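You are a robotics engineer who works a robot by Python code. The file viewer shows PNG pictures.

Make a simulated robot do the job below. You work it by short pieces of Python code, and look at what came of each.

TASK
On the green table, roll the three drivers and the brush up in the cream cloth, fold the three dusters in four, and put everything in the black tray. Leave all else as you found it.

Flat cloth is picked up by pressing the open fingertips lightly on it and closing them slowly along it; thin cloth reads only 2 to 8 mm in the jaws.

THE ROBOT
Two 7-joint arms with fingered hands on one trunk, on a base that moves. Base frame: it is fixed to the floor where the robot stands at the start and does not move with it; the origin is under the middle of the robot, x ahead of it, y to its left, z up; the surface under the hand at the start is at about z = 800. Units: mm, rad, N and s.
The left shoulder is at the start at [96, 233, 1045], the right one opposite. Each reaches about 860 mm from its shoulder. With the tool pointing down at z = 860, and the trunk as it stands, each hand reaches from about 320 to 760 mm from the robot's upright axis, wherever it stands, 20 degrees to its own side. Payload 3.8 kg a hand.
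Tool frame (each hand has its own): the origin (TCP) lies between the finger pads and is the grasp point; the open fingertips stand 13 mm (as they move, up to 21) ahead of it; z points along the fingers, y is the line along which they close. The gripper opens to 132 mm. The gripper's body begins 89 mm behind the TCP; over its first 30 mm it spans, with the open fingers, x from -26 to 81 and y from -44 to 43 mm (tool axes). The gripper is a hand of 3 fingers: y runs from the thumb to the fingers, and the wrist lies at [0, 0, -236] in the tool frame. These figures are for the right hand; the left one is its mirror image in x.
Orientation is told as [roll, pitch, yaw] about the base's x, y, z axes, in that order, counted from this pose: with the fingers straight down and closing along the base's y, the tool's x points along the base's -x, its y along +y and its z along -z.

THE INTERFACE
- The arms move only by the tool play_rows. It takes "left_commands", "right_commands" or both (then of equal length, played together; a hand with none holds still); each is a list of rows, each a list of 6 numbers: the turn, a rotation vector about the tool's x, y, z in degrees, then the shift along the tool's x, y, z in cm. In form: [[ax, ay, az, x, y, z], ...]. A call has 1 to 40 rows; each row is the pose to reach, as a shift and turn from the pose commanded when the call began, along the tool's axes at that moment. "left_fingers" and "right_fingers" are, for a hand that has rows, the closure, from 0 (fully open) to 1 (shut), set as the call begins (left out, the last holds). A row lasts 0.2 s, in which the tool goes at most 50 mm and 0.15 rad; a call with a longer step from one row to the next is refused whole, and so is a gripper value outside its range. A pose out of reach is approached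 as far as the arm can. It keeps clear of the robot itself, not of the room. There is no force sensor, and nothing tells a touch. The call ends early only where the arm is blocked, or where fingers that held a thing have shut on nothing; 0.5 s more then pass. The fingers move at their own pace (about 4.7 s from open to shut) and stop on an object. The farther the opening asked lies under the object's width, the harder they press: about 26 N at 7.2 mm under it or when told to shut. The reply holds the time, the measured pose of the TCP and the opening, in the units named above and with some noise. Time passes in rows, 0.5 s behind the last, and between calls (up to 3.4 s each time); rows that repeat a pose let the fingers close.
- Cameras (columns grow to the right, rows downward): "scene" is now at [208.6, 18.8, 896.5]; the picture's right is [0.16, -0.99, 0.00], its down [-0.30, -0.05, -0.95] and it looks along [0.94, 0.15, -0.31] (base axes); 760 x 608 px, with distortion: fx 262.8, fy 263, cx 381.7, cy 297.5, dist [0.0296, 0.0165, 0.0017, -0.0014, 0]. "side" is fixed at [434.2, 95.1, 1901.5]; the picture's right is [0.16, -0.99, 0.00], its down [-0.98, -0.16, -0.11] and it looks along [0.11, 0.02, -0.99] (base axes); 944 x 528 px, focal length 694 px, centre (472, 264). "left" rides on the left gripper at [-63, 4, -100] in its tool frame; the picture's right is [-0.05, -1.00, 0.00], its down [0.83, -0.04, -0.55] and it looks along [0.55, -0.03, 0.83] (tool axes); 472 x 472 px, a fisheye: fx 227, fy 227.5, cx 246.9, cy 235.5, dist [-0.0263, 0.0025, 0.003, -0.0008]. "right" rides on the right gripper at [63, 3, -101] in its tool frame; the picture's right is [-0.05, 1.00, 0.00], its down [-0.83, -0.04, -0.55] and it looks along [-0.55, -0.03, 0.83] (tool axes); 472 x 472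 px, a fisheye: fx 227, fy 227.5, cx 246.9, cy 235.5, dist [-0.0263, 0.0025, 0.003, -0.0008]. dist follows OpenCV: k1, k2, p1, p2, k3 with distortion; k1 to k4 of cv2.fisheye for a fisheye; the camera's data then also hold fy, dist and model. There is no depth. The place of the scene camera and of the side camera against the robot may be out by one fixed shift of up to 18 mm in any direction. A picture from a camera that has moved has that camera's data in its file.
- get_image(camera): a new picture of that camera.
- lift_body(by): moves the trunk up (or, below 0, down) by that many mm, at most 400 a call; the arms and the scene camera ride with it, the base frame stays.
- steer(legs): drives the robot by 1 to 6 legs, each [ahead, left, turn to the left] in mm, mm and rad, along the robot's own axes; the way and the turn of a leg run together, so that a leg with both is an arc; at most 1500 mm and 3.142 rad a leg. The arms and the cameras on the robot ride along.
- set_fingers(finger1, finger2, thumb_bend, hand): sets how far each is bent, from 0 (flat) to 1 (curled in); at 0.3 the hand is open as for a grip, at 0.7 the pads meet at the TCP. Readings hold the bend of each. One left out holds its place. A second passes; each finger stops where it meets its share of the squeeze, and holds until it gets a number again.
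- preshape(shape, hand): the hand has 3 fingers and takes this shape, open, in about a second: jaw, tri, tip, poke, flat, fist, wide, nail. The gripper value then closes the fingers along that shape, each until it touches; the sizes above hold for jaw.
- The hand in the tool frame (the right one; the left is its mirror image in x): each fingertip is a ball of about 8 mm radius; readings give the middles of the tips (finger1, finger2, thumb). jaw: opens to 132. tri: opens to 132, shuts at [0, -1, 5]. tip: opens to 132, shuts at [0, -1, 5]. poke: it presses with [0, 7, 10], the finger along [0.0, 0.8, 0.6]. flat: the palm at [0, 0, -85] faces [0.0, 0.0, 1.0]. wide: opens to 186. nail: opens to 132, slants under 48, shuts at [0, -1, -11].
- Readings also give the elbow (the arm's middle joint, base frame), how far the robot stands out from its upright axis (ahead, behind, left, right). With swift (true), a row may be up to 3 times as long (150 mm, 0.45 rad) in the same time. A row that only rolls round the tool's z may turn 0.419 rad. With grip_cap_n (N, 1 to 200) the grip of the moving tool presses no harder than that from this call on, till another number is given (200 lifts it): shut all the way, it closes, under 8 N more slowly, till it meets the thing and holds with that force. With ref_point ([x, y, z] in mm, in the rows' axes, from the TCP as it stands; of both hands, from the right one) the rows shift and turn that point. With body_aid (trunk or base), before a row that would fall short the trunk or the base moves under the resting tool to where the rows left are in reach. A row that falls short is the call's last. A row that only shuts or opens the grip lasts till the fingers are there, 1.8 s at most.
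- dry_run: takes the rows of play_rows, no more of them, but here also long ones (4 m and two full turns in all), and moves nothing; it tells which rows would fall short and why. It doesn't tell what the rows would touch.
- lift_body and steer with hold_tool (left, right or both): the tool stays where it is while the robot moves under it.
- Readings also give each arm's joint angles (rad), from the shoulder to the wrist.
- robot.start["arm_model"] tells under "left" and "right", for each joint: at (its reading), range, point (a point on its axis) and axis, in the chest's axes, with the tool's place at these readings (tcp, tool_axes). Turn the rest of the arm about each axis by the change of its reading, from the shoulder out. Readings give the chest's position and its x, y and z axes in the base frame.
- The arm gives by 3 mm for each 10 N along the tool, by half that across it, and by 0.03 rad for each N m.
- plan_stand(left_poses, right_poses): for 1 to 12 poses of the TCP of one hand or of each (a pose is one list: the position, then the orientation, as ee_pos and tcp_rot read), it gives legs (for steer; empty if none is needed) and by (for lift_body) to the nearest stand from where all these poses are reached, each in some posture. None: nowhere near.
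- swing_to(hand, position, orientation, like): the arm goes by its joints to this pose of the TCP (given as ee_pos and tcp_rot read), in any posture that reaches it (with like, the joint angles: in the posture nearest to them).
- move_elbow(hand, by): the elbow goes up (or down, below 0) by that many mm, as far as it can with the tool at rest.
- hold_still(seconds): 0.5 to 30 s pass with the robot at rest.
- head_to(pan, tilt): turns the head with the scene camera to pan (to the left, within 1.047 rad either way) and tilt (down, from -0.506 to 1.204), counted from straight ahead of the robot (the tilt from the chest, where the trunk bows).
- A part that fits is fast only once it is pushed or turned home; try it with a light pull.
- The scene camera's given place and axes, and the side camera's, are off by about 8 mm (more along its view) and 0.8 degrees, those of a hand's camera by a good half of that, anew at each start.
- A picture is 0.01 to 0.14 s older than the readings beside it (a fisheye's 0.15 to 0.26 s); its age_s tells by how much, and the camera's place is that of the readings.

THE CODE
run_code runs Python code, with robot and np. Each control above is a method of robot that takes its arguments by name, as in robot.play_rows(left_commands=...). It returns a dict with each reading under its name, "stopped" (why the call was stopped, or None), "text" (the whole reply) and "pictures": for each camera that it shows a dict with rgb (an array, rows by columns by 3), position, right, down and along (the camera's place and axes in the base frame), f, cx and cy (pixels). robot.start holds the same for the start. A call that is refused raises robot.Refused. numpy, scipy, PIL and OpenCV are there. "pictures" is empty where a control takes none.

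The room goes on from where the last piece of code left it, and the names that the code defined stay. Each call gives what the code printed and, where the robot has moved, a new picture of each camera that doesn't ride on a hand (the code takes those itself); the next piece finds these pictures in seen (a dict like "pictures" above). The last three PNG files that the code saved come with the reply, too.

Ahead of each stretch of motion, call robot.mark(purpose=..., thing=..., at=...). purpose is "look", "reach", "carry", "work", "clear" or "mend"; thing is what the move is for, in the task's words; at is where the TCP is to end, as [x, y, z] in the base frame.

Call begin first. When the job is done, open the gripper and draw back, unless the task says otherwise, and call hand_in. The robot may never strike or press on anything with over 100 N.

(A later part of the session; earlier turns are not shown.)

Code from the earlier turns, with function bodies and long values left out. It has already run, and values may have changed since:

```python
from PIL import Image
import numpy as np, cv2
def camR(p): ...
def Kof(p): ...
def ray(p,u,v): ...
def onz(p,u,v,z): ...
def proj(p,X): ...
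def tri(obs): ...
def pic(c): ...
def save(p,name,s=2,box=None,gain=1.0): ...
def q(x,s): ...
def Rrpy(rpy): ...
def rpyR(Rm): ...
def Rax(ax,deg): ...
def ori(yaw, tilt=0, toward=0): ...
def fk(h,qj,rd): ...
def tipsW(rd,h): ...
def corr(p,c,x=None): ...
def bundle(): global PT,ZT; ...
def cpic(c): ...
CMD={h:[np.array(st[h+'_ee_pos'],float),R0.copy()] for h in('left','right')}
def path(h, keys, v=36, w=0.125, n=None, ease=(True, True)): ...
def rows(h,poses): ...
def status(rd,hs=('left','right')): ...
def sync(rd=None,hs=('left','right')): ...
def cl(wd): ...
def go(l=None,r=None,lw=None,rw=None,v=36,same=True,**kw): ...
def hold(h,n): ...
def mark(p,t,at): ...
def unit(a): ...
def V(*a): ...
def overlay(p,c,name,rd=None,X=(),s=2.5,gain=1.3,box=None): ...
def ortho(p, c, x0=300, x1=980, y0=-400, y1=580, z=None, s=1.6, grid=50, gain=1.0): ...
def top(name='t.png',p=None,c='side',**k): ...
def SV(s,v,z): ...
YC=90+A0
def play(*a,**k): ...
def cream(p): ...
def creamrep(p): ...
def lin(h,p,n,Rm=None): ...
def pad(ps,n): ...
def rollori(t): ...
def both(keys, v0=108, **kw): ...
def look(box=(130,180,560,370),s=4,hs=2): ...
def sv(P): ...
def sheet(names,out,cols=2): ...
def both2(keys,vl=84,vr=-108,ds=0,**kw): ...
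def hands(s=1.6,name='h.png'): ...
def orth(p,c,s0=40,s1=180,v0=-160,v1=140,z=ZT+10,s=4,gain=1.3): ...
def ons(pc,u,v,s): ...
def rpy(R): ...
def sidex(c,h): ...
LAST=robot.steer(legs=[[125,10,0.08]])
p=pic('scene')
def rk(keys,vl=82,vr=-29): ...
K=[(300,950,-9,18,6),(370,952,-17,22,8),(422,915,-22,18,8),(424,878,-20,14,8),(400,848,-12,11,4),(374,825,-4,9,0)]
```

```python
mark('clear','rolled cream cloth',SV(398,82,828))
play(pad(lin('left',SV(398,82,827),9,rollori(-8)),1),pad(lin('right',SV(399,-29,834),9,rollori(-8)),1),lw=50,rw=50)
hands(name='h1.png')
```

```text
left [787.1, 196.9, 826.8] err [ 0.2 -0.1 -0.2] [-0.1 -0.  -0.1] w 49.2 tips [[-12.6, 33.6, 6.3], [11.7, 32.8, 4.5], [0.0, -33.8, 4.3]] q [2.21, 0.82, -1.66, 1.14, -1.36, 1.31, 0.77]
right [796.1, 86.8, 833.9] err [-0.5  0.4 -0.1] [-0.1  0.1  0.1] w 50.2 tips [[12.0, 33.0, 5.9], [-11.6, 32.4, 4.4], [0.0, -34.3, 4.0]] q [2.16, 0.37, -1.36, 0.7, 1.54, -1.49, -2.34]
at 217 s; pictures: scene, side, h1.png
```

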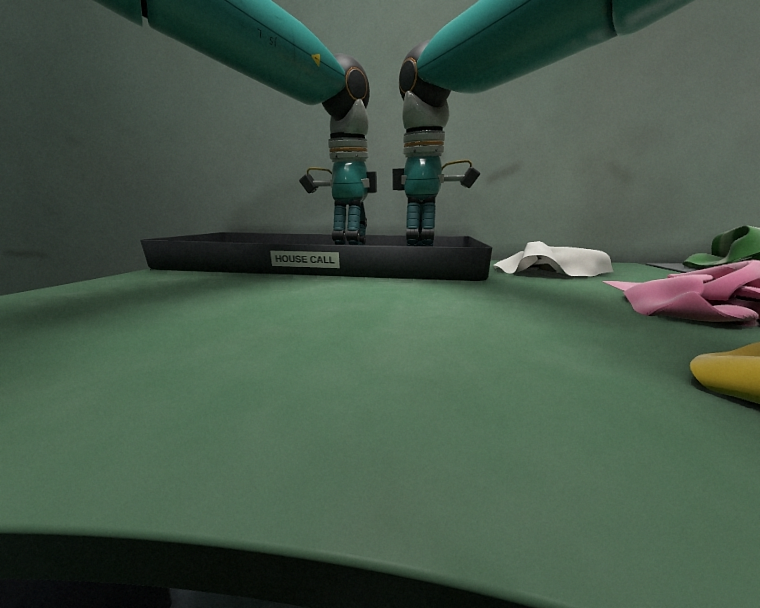

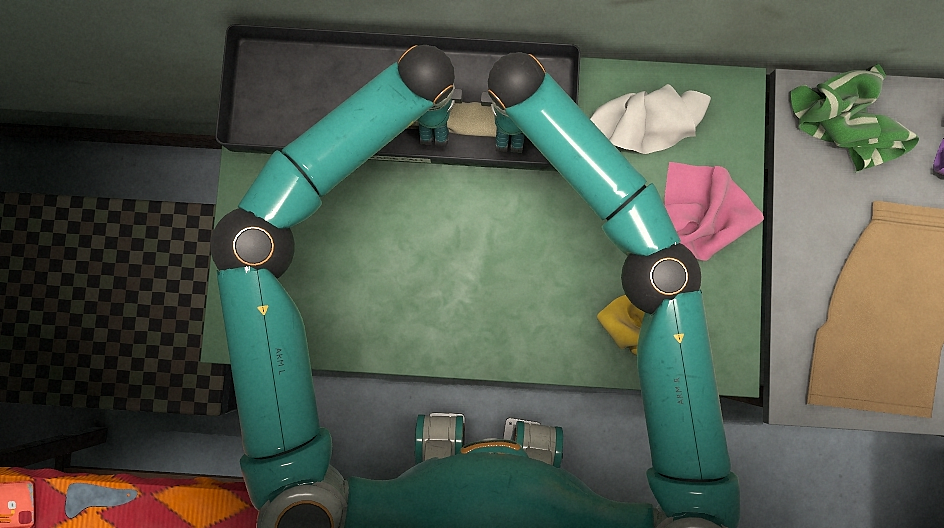

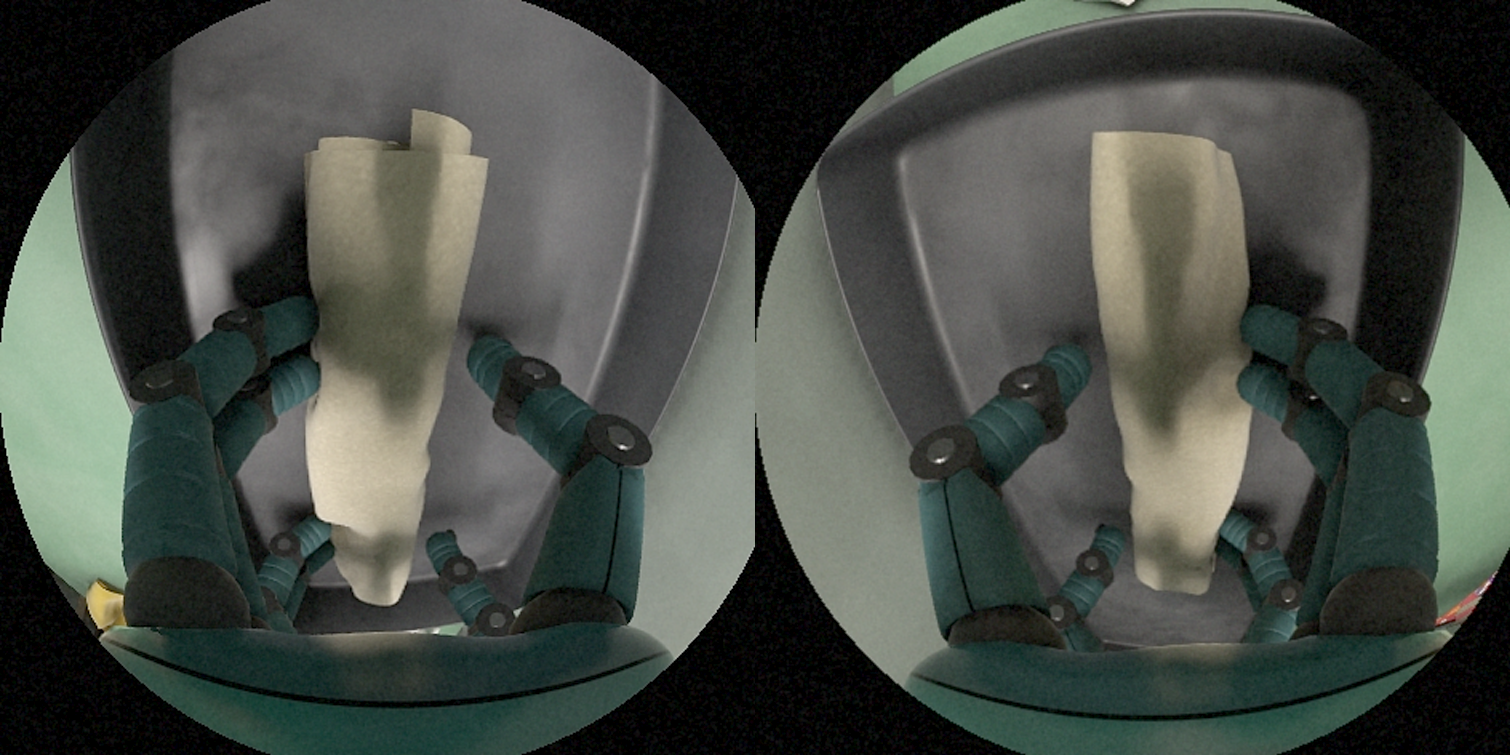

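```python
mark('clear','rolled cream cloth',V(730,-90,945))
kw=dict(l=[(SV(394,82,850),rollori(-9),12),(SV(385,84,895),rollori(-12),25),(SV(300,110,935),rollori(-15),36),(SV(230,130,935),rollori(-15),30)],
   r=[(SV(395,-29,857),rollori(-9),12),(SV(388,-34,900),rollori(-12),25),(V(760,0,940),rollori(-16),36),(V(735,-90,945),rollori(-20),30)])
go(**kw,lw=54,rw=54)
top('t.png',s=1.6);hands(name='h1.png',s=2)
```

```text
left [615.2, 231.4, 935.6] err [-0.4 -0.3  0.6] [-0.3 -0.2 -0.1] w 52.8 tips [[-11.9, 34.6, 6.4], [12.4, 34.7, 4.7], [0.2, -36.3, 2.9]] q [2.49, 1.36, -1.65, 2.06, -1.4, 1.38, 1.21]
right [734.9, -89.8, 944.9] err [-0.1  0.2 -0.1] [ 0.1 -0.3  0.1] w 53.6 tips [[12.3, 34.0, 4.8], [-11.9, 35.6, 4.5], [-0.4, -35.8, 4.4]] q [2.22, 1.14, -1.31, 1.73, 1.53, -1.51, -2.05]
at 220 s; pictures: scene, side, t.png, h1.png
```

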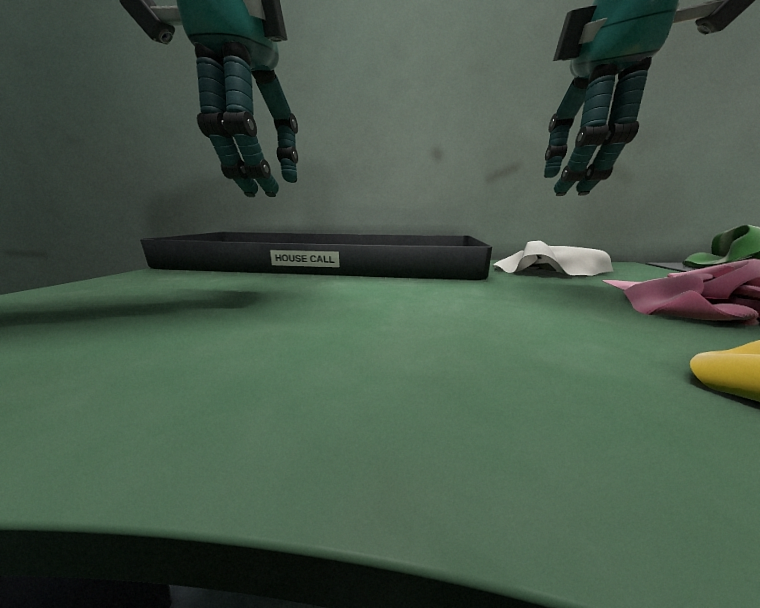

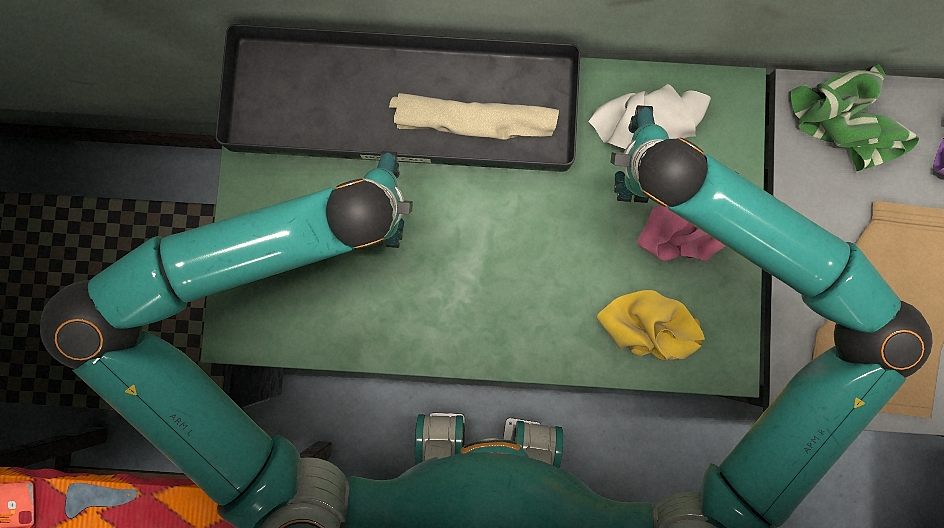

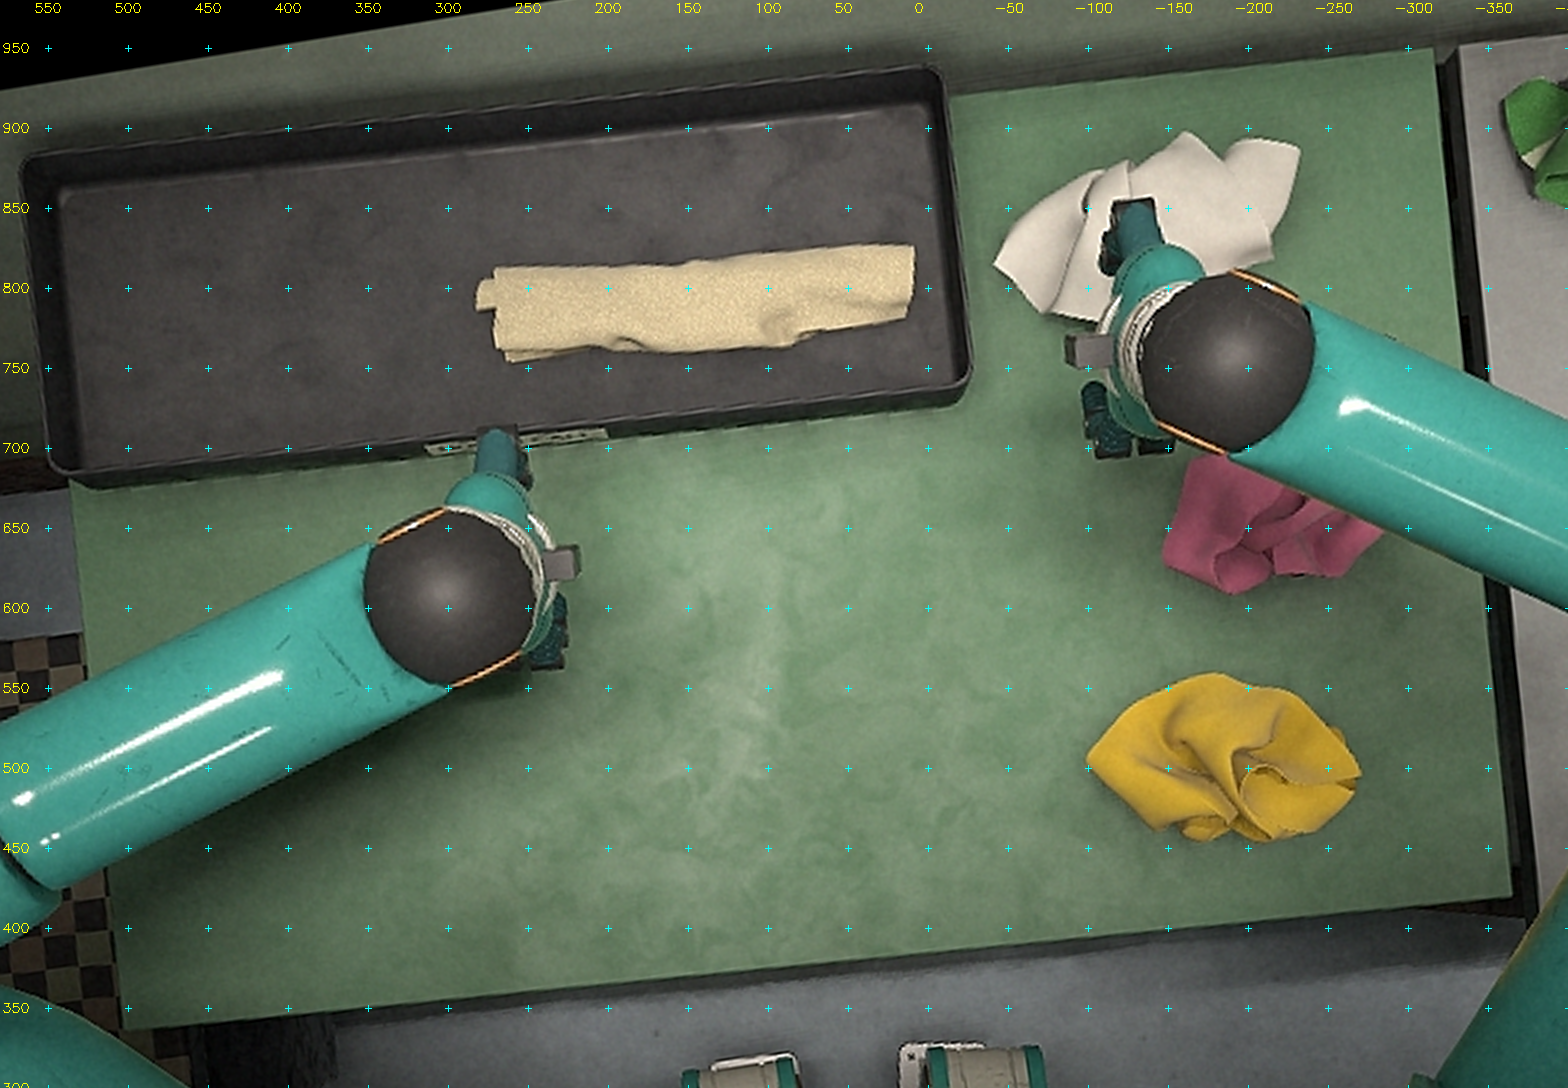

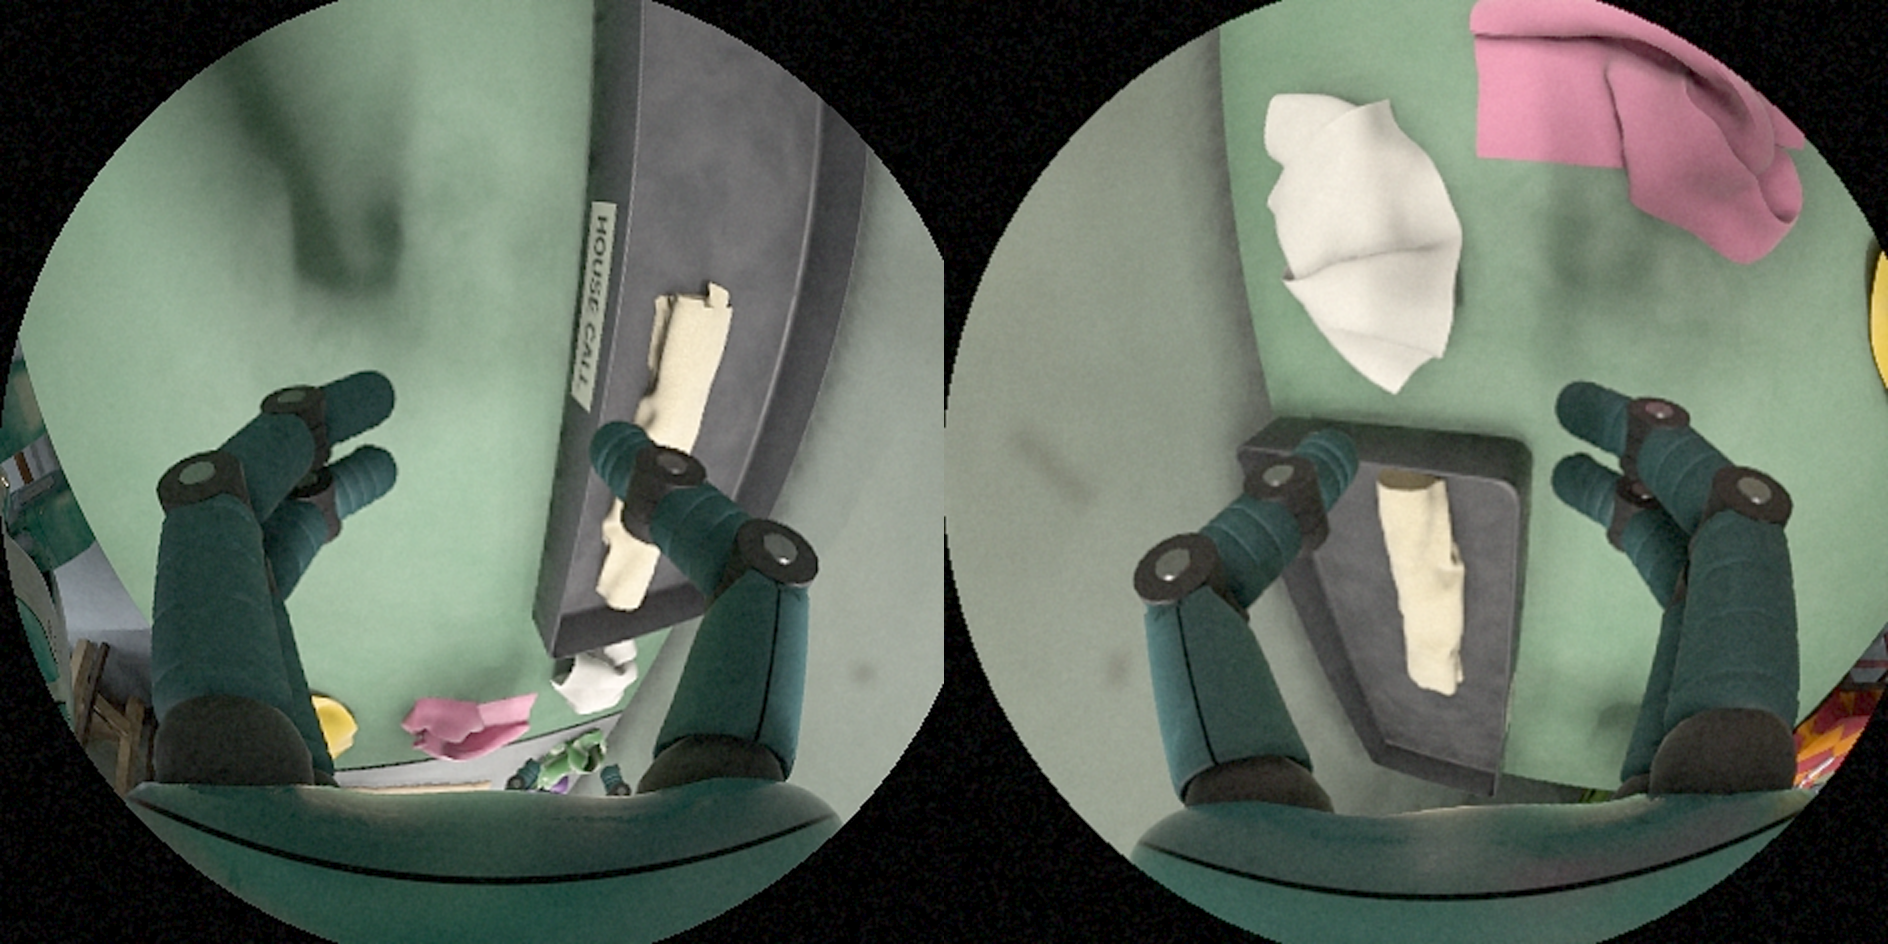

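```python
def enh(p,name,s,box,lo=None,hi=None,n=4,c=None):
    a=np.mean([p['rgb']]+[pic(c)['rgb'] for _ in range(n-1 if c else 0)],0)
    a=a[box[1]:box[3],box[0]:box[2]];lo=np.percentile(a,2) if lo is None else lo;hi=np.percentile(a,99.8) if hi is None else hi
    a=cv2.resize(np.clip((a-lo)/(hi-lo)*255,0,255).astype(np.float32),None,fx=s,fy=s,interpolation=cv2.INTER_CUBIC)
    Image.fromarray(np.clip(a,0,255).astype(np.uint8)).save(name)
PW={c:pic(c) for c in('scene','side','left','right')}
enh(PW['scene'],'a.png',10,(485,230,625,290),c='scene')
enh(PW['right'],'b.png',6,(145,35,275,210),lo=110,c='right')
enh(PW['left'],'d.png',10,(265,305,335,365),c='left',lo=40)
```

```text
at 220 s; pictures: a.png, b.png, d.png
```

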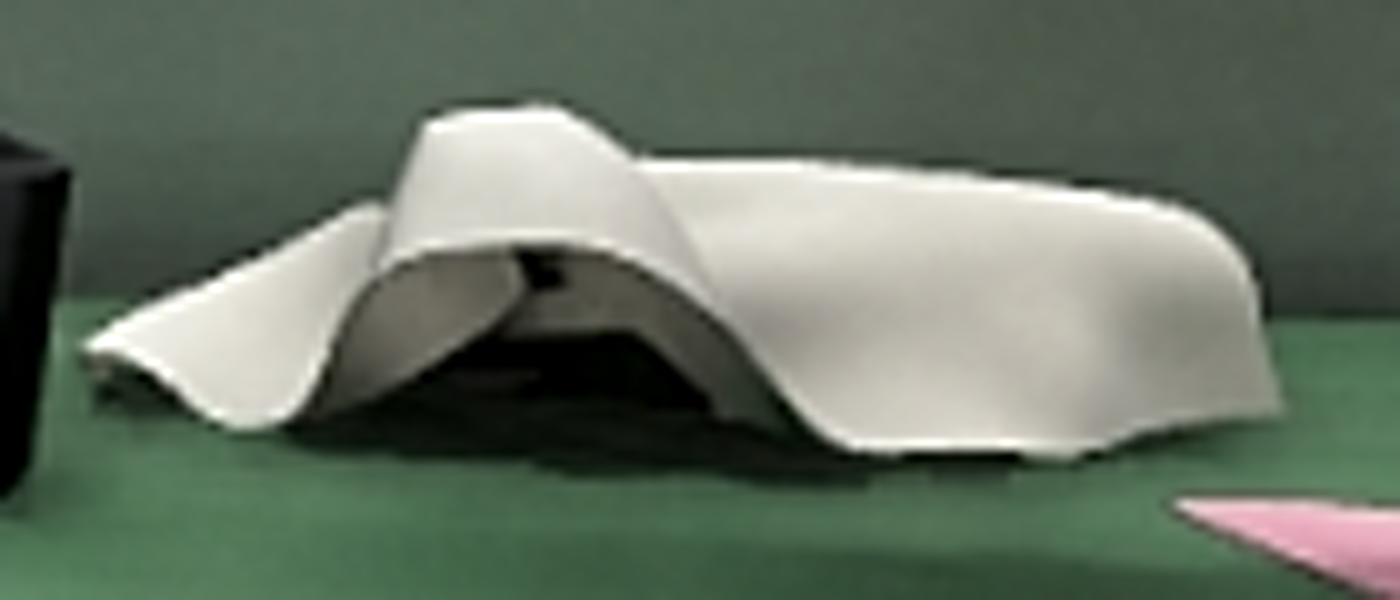

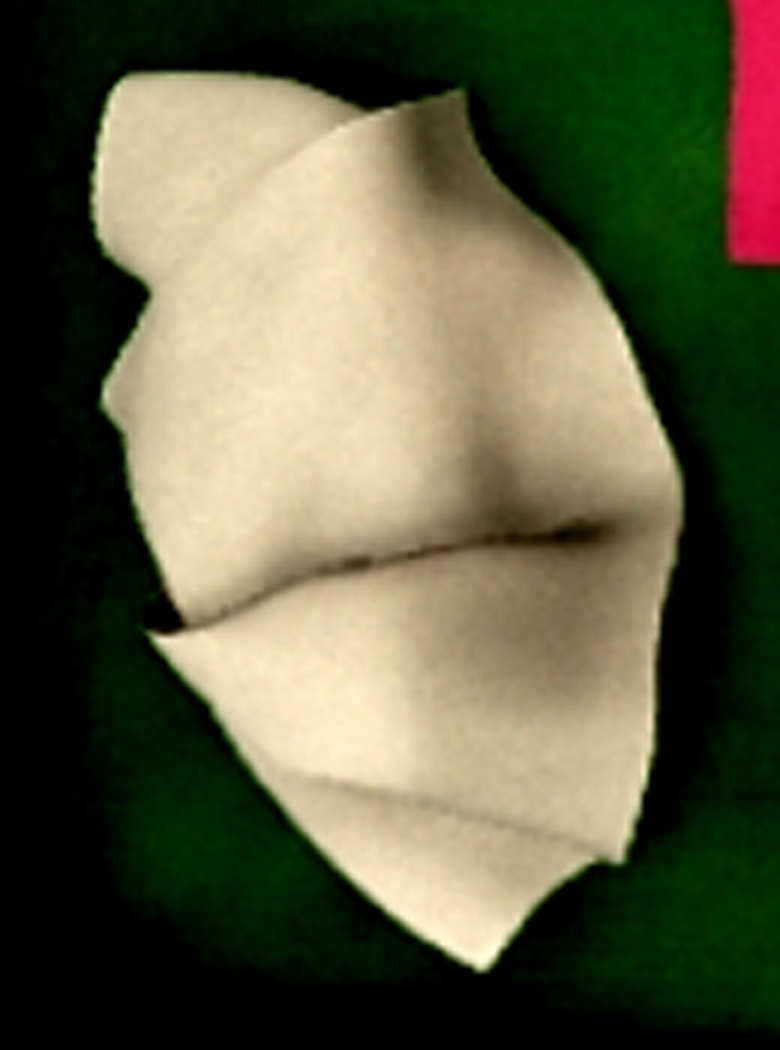

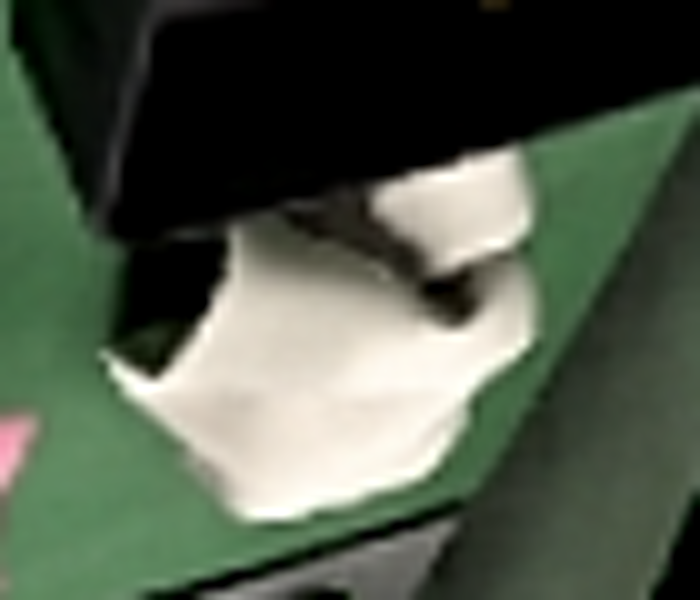

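```python
cs=corr(PW['scene'],'scene');cr=corr(PW['right'],'right');cd=corr(PW['side'],'side')
def Z(u,v,s,box): return (box[0]+(u+.5)/s-.5,box[1]+(v+.5)/s-.5)
bs=(485,230);br=(145,35)
for nm,a,b in [('B',(1284,412),(464,90)),('A',(84,348),(485,970)),('v',(850,450),(680,490)),('e',(1075,457),(570,245))]:
    print(nm,tri([(cs,*Z(*a,10,bs)),(cr,*Z(*b,6,br))]) if True else 0, onz(cr,*Z(*b,6,br),808))
Image.fromarray(ortho(PW['right'],'right',x0=740,x1=920,y0=-260,y1=-20,z=812,s=4,grid=20,gain=.5)[0]).save('o.png')
```

```text
B (array([ 824. , -214.8,  809.5]), [1.8113629764461745, 1.811362976446065]) [ 825.6 -213.5  808. ]
A (array([818.8, -39. , 814.1]), [1.961543164594372, 1.9615431645943142]) [822.8 -33.6 808. ]
v (array([ 781.1, -138.8,  810. ]), [3.6932345500587838, 3.6932345500588566]) [ 783.5 -135.2  808. ]
e (array([ 805.8, -181.9,  804.5]), [0.762921681197118, 0.7629216811971749]) [ 804.7 -180.9  808. ]
at 220 s; pictures: o.png
```

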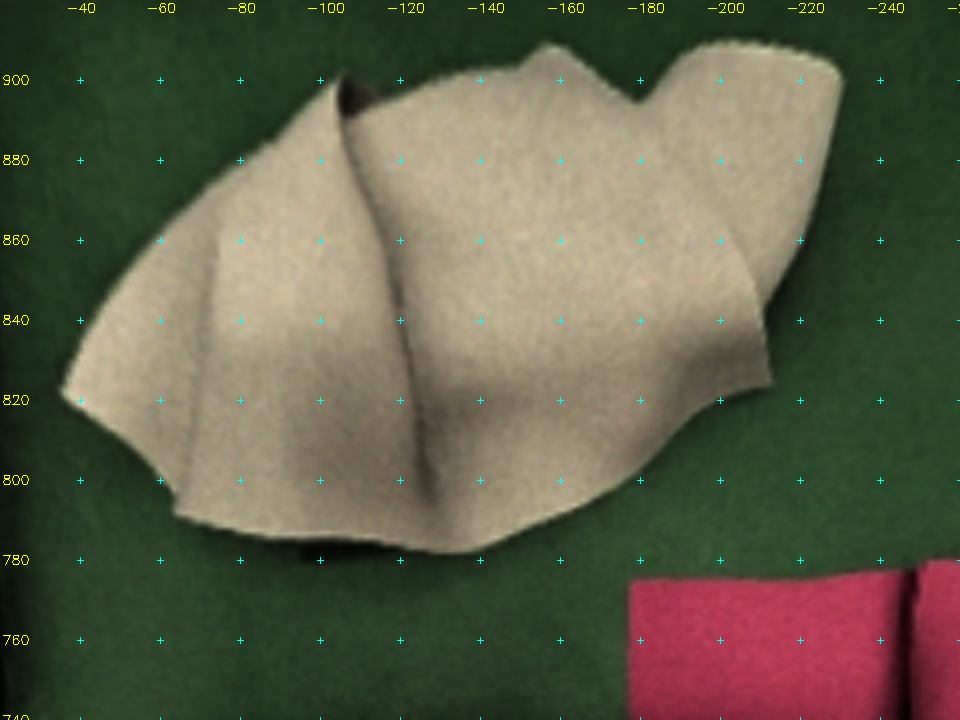

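```python
def oy(yaw,t): return ori(yaw,t,yaw+90)   # t>0: fingers point toward the two-finger side, t<0: toward the thumb side
print(np.abs(oy(YC,-10)-rollori(-10)).max())
mark('reach','white duster',V(826,-200,868))
go(r=[(V(800,-172,915),oy(101,-14),36),(V(824,-200,868),oy(105,-10),22)],rw=28)
p=pic('right');overlay(p,'right','r.png',rd=LAST,s=3.5,gain=.8,X=[V(824,-214.8,809.5)],box=(90,40,400,360))
overlay(pic('scene'),'scene','c.png',rd=LAST,s=8,gain=1,X=[V(824,-214.8,809.5)],box=(490,190,660,300))
```

```text
0.0
right [823.9, -200.2, 868.3] err [-0.1 -0.2  0.3] [0.1 0.1 0.1] w 27.6 tips [[12.2, 20.6, 5.2], [-11.6, 21.9, 6.0], [0.6, -23.1, 3.9]] q [2.06, 1.11, -1.37, 1.18, 1.66, -1.45, -2.79]
at 221 s; pictures: scene, side, r.png, c.png
```

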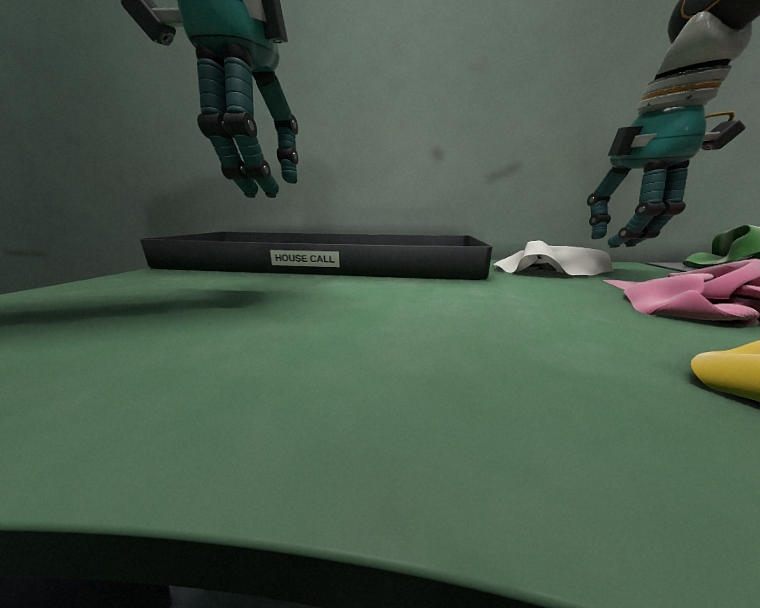

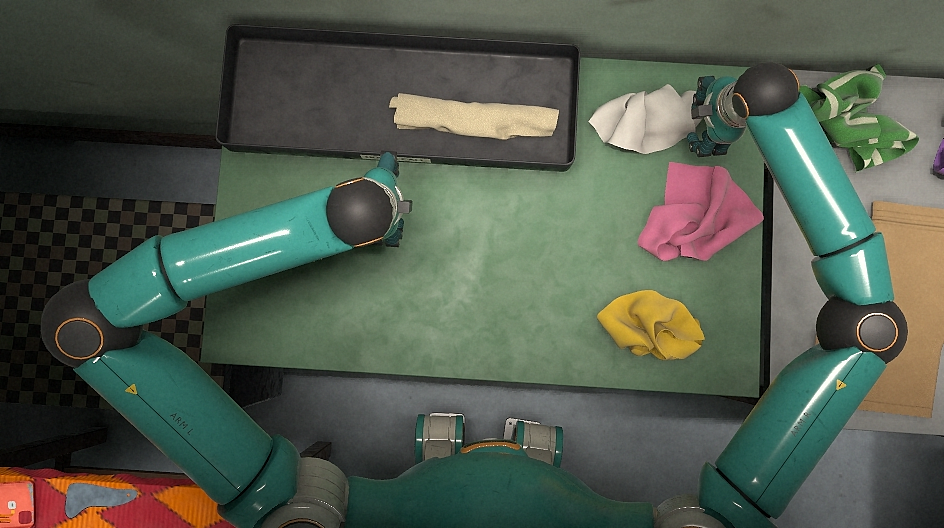

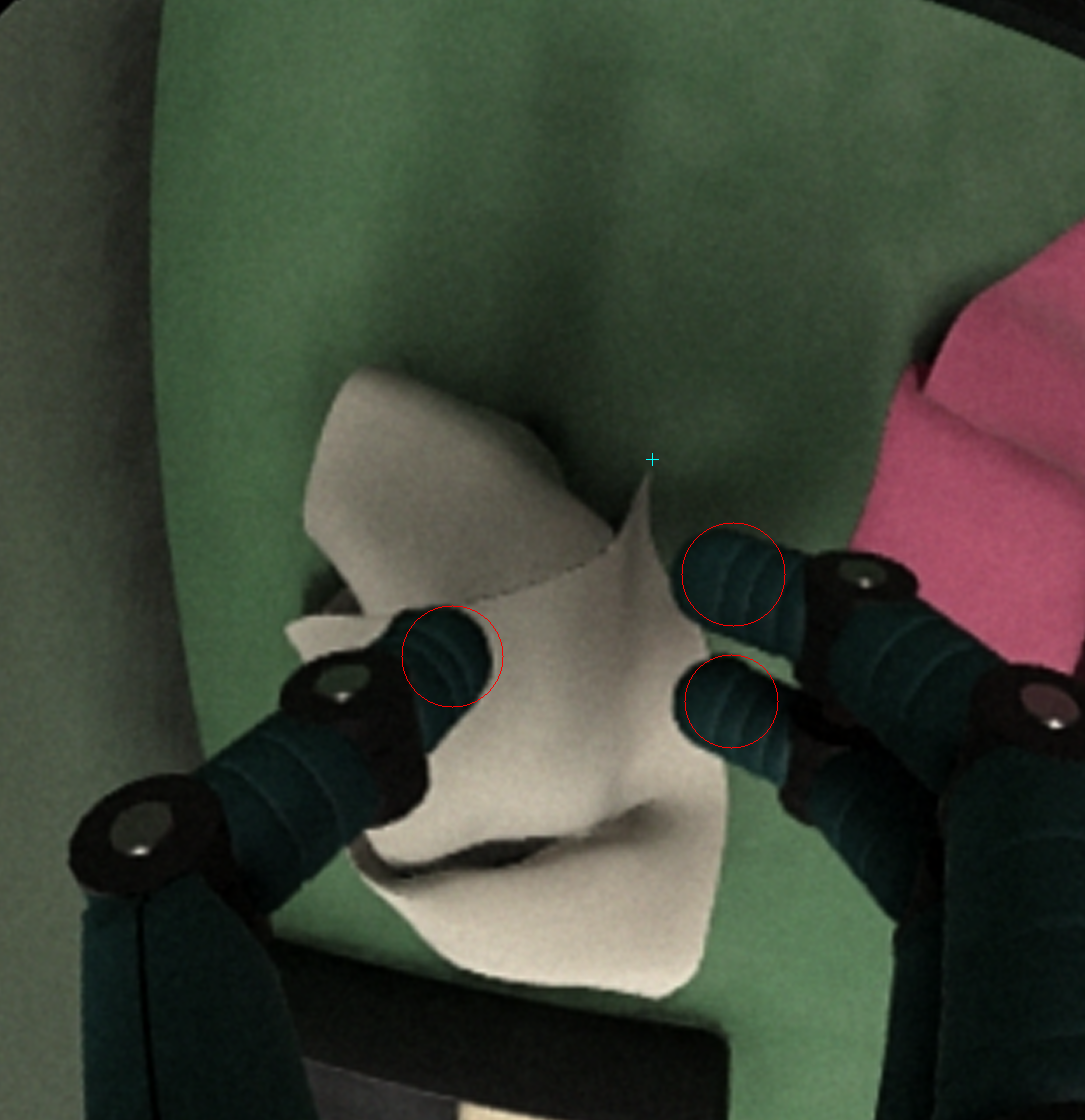

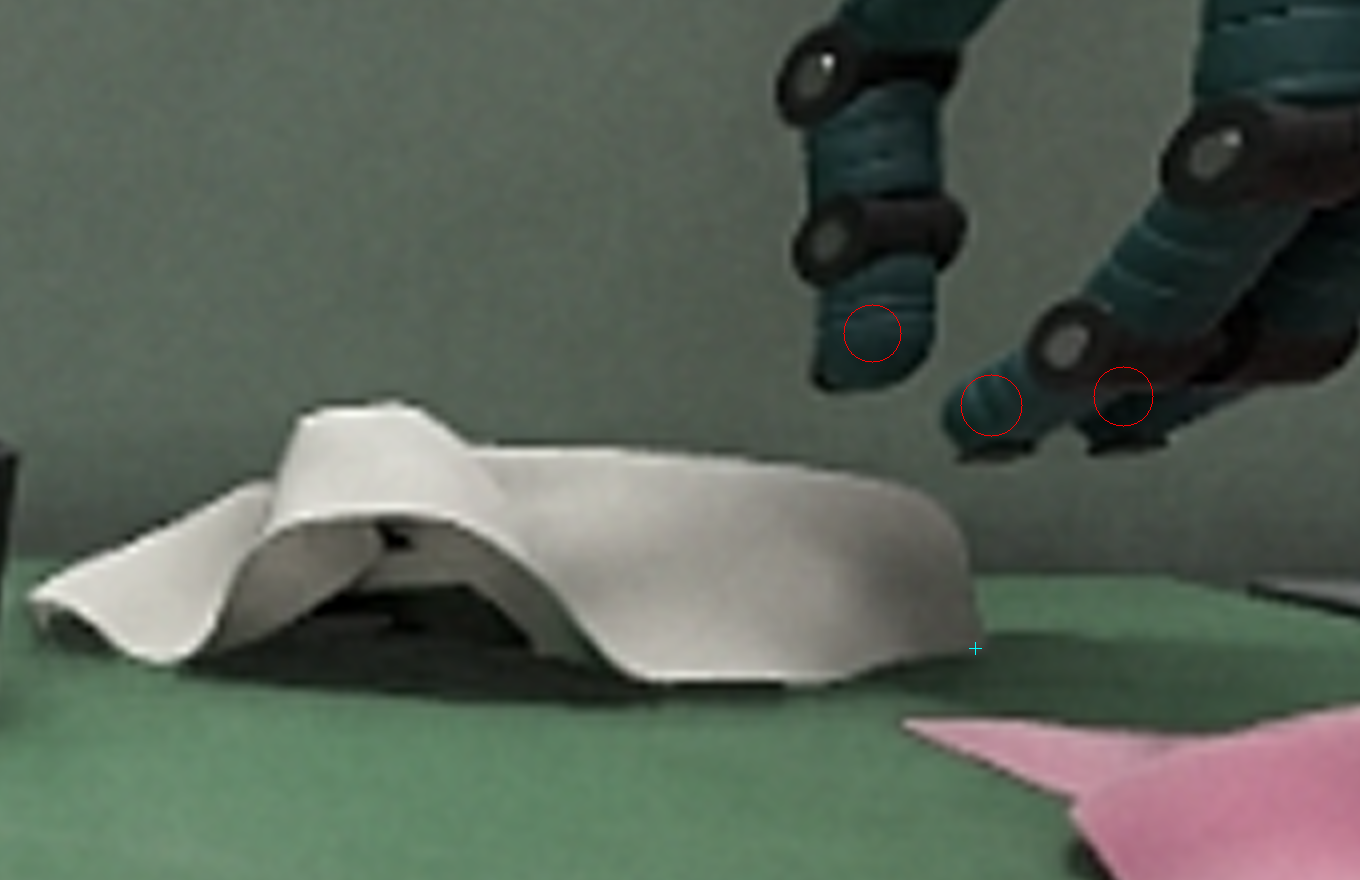

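```python
p2=pic('right');c2=corr(p2,'right');b2=(90,40)
for nm,a,b in [('B',(464,90),(648,470)),('T',(125,75),(360,367)),('T2',(100,240),(305,525)),('far',(102,398),(285,630)),('slit',(185,628),(390,872)),('J',(368,112),(612,540))]:
    print(nm,tri([(cr,*Z(*a,6,br)),(c2,*Z(*b,3.5,b2))]))
for uv in [(620,530),(612,548),(580,565),(540,582),(470,600),(560,485),(530,432),(460,400),(655,545),(675,600)]:
    print(uv,[np.round(onz(c2,*Z(*uv,3.5,b2),z)[:2]) for z in (806,815,825,833)])
enh(p2,'r.png',8,(170,130,320,260),c='right')
```

```text
B (array([ 824.2, -212.8,  810.9]), [0.09621637531882347, 0.09621637531879644])
T (array([ 882.8, -225.2,  830.8]), [1.618508588259767, 1.6185085882598622])
T2 (array([ 890.1, -190.5,  831.6]), [0.2249615973316456, 0.224961597331769])
far (array([ 897.3, -157.8,  824.6]), [0.04293377630473818, 0.04293377630449746])
slit (array([ 858.5, -114.4,  849.9]), [0.8061581960716154, 0.8061581960715328])
J (array([ 828.1, -205.5,  835.7]), [0.8637193086143418, 0.863719308614336])
(620, 530) [array([ 827., -196.]), array([ 827., -200.]), array([ 827., -204.]), array([ 827., -207.])]
(612, 548) [array([ 827., -191.]), array([ 827., -195.]), array([ 827., -200.]), array([ 827., -203.])]
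(580, 565) [array([ 833., -185.]), array([ 833., -189.]), array([ 833., -194.]), array([ 832., -198.])]
(540, 582) [array([ 841., -178.]), array([ 841., -182.]), array([ 840., -188.]), array([ 839., -192.])]
(470, 600) [array([ 857., -168.]), array([ 855., -173.]), array([ 853., -179.]), array([ 852., -184.])]
(560, 485) [array([ 842., -202.]), array([ 841., -206.]), array([ 840., -210.]), array([ 839., -213.])]
(530, 432) [array([ 851., -213.]), array([ 849., -216.]), array([ 848., -219.]), array([ 847., -221.])]
(460, 400) [array([ 867., -216.]), array([ 865., -219.]), array([ 862., -222.]), array([ 860., -224.])]
(655, 545) [array([ 818., -194.]), array([ 819., -198.]), array([ 819., -203.]), array([ 820., -206.])]
(675, 600) [array([ 810., -182.]), array([ 811., -187.]), array([ 812., -192.]), array([ 813., -196.])]
at 221 s; pictures: r.png
```

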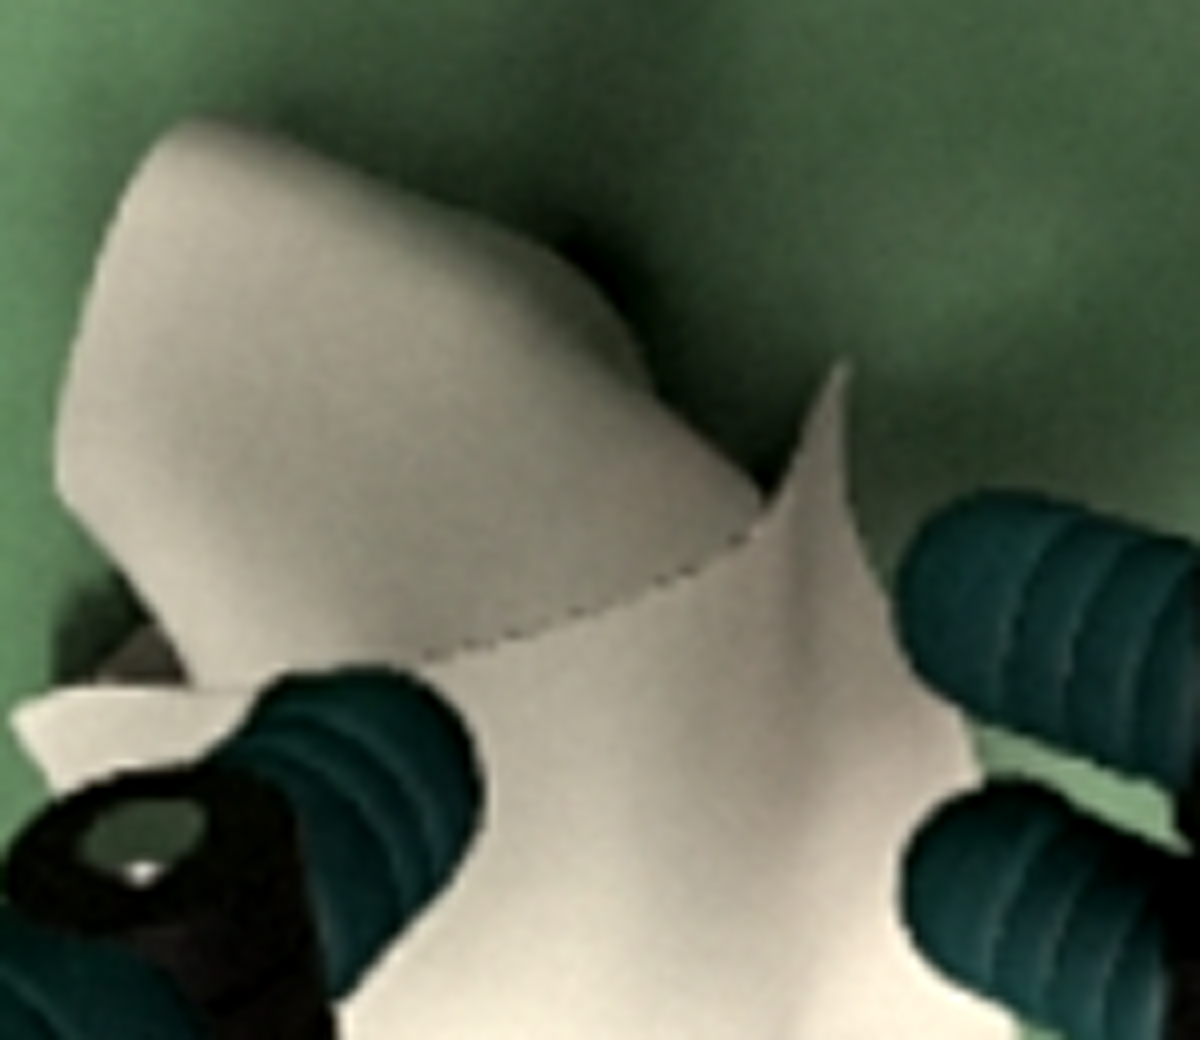

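```python
mark('reach','white duster',V(822,-197,826))
go(r=[(V(822,-198,845),oy(105,-10),14),(V(821,-197,826),oy(105,-10),9)],lw=None,quiet=True)
play(r=hold('right',1),rw=0,grip_cap_n=20)
overlay(pic('right'),'right','a.png',s=3,gain=.9,box=(90,60,400,360))
mark('carry','white duster',V(770,-150,950))
go(r=[(V(818,-194,860),oy(105,-12),16),(V(770,-150,950),oy(102,-22),30)])
overlay(pic('right'),'right','b.png',s=3,gain=.9,box=(90,60,400,360));sheet(['a.png','b.png'],'h.png')
save(pic('scene'),'c.png',5,(460,130,720,340),gain=1.2)
```

```text
right [821.2, -197.2, 826.4] err [ 0.2 -0.2  0.4] [ 0. -0. -0.] w 0.0 tips [[12.1, 2.7, 6.2], [-11.9, 3.8, 6.5], [0.1, -7.5, 4.9]] q [1.99, 1.1, -1.37, 1.22, 1.62, -1.37, -2.76]
right [769.9, -150.0, 950.8] err [-0.1  0.   0.8] [ 0.2 -0.1 -0.2] w 0.0 tips [[12.1, 2.7, 6.2], [-11.9, 3.8, 6.5], [0.5, -6.2, 4.7]] q [2.15, 1.27, -1.28, 1.65, 1.55, -1.43, -2.38]
at 228 s; pictures: scene, side, h.png, c.png
```

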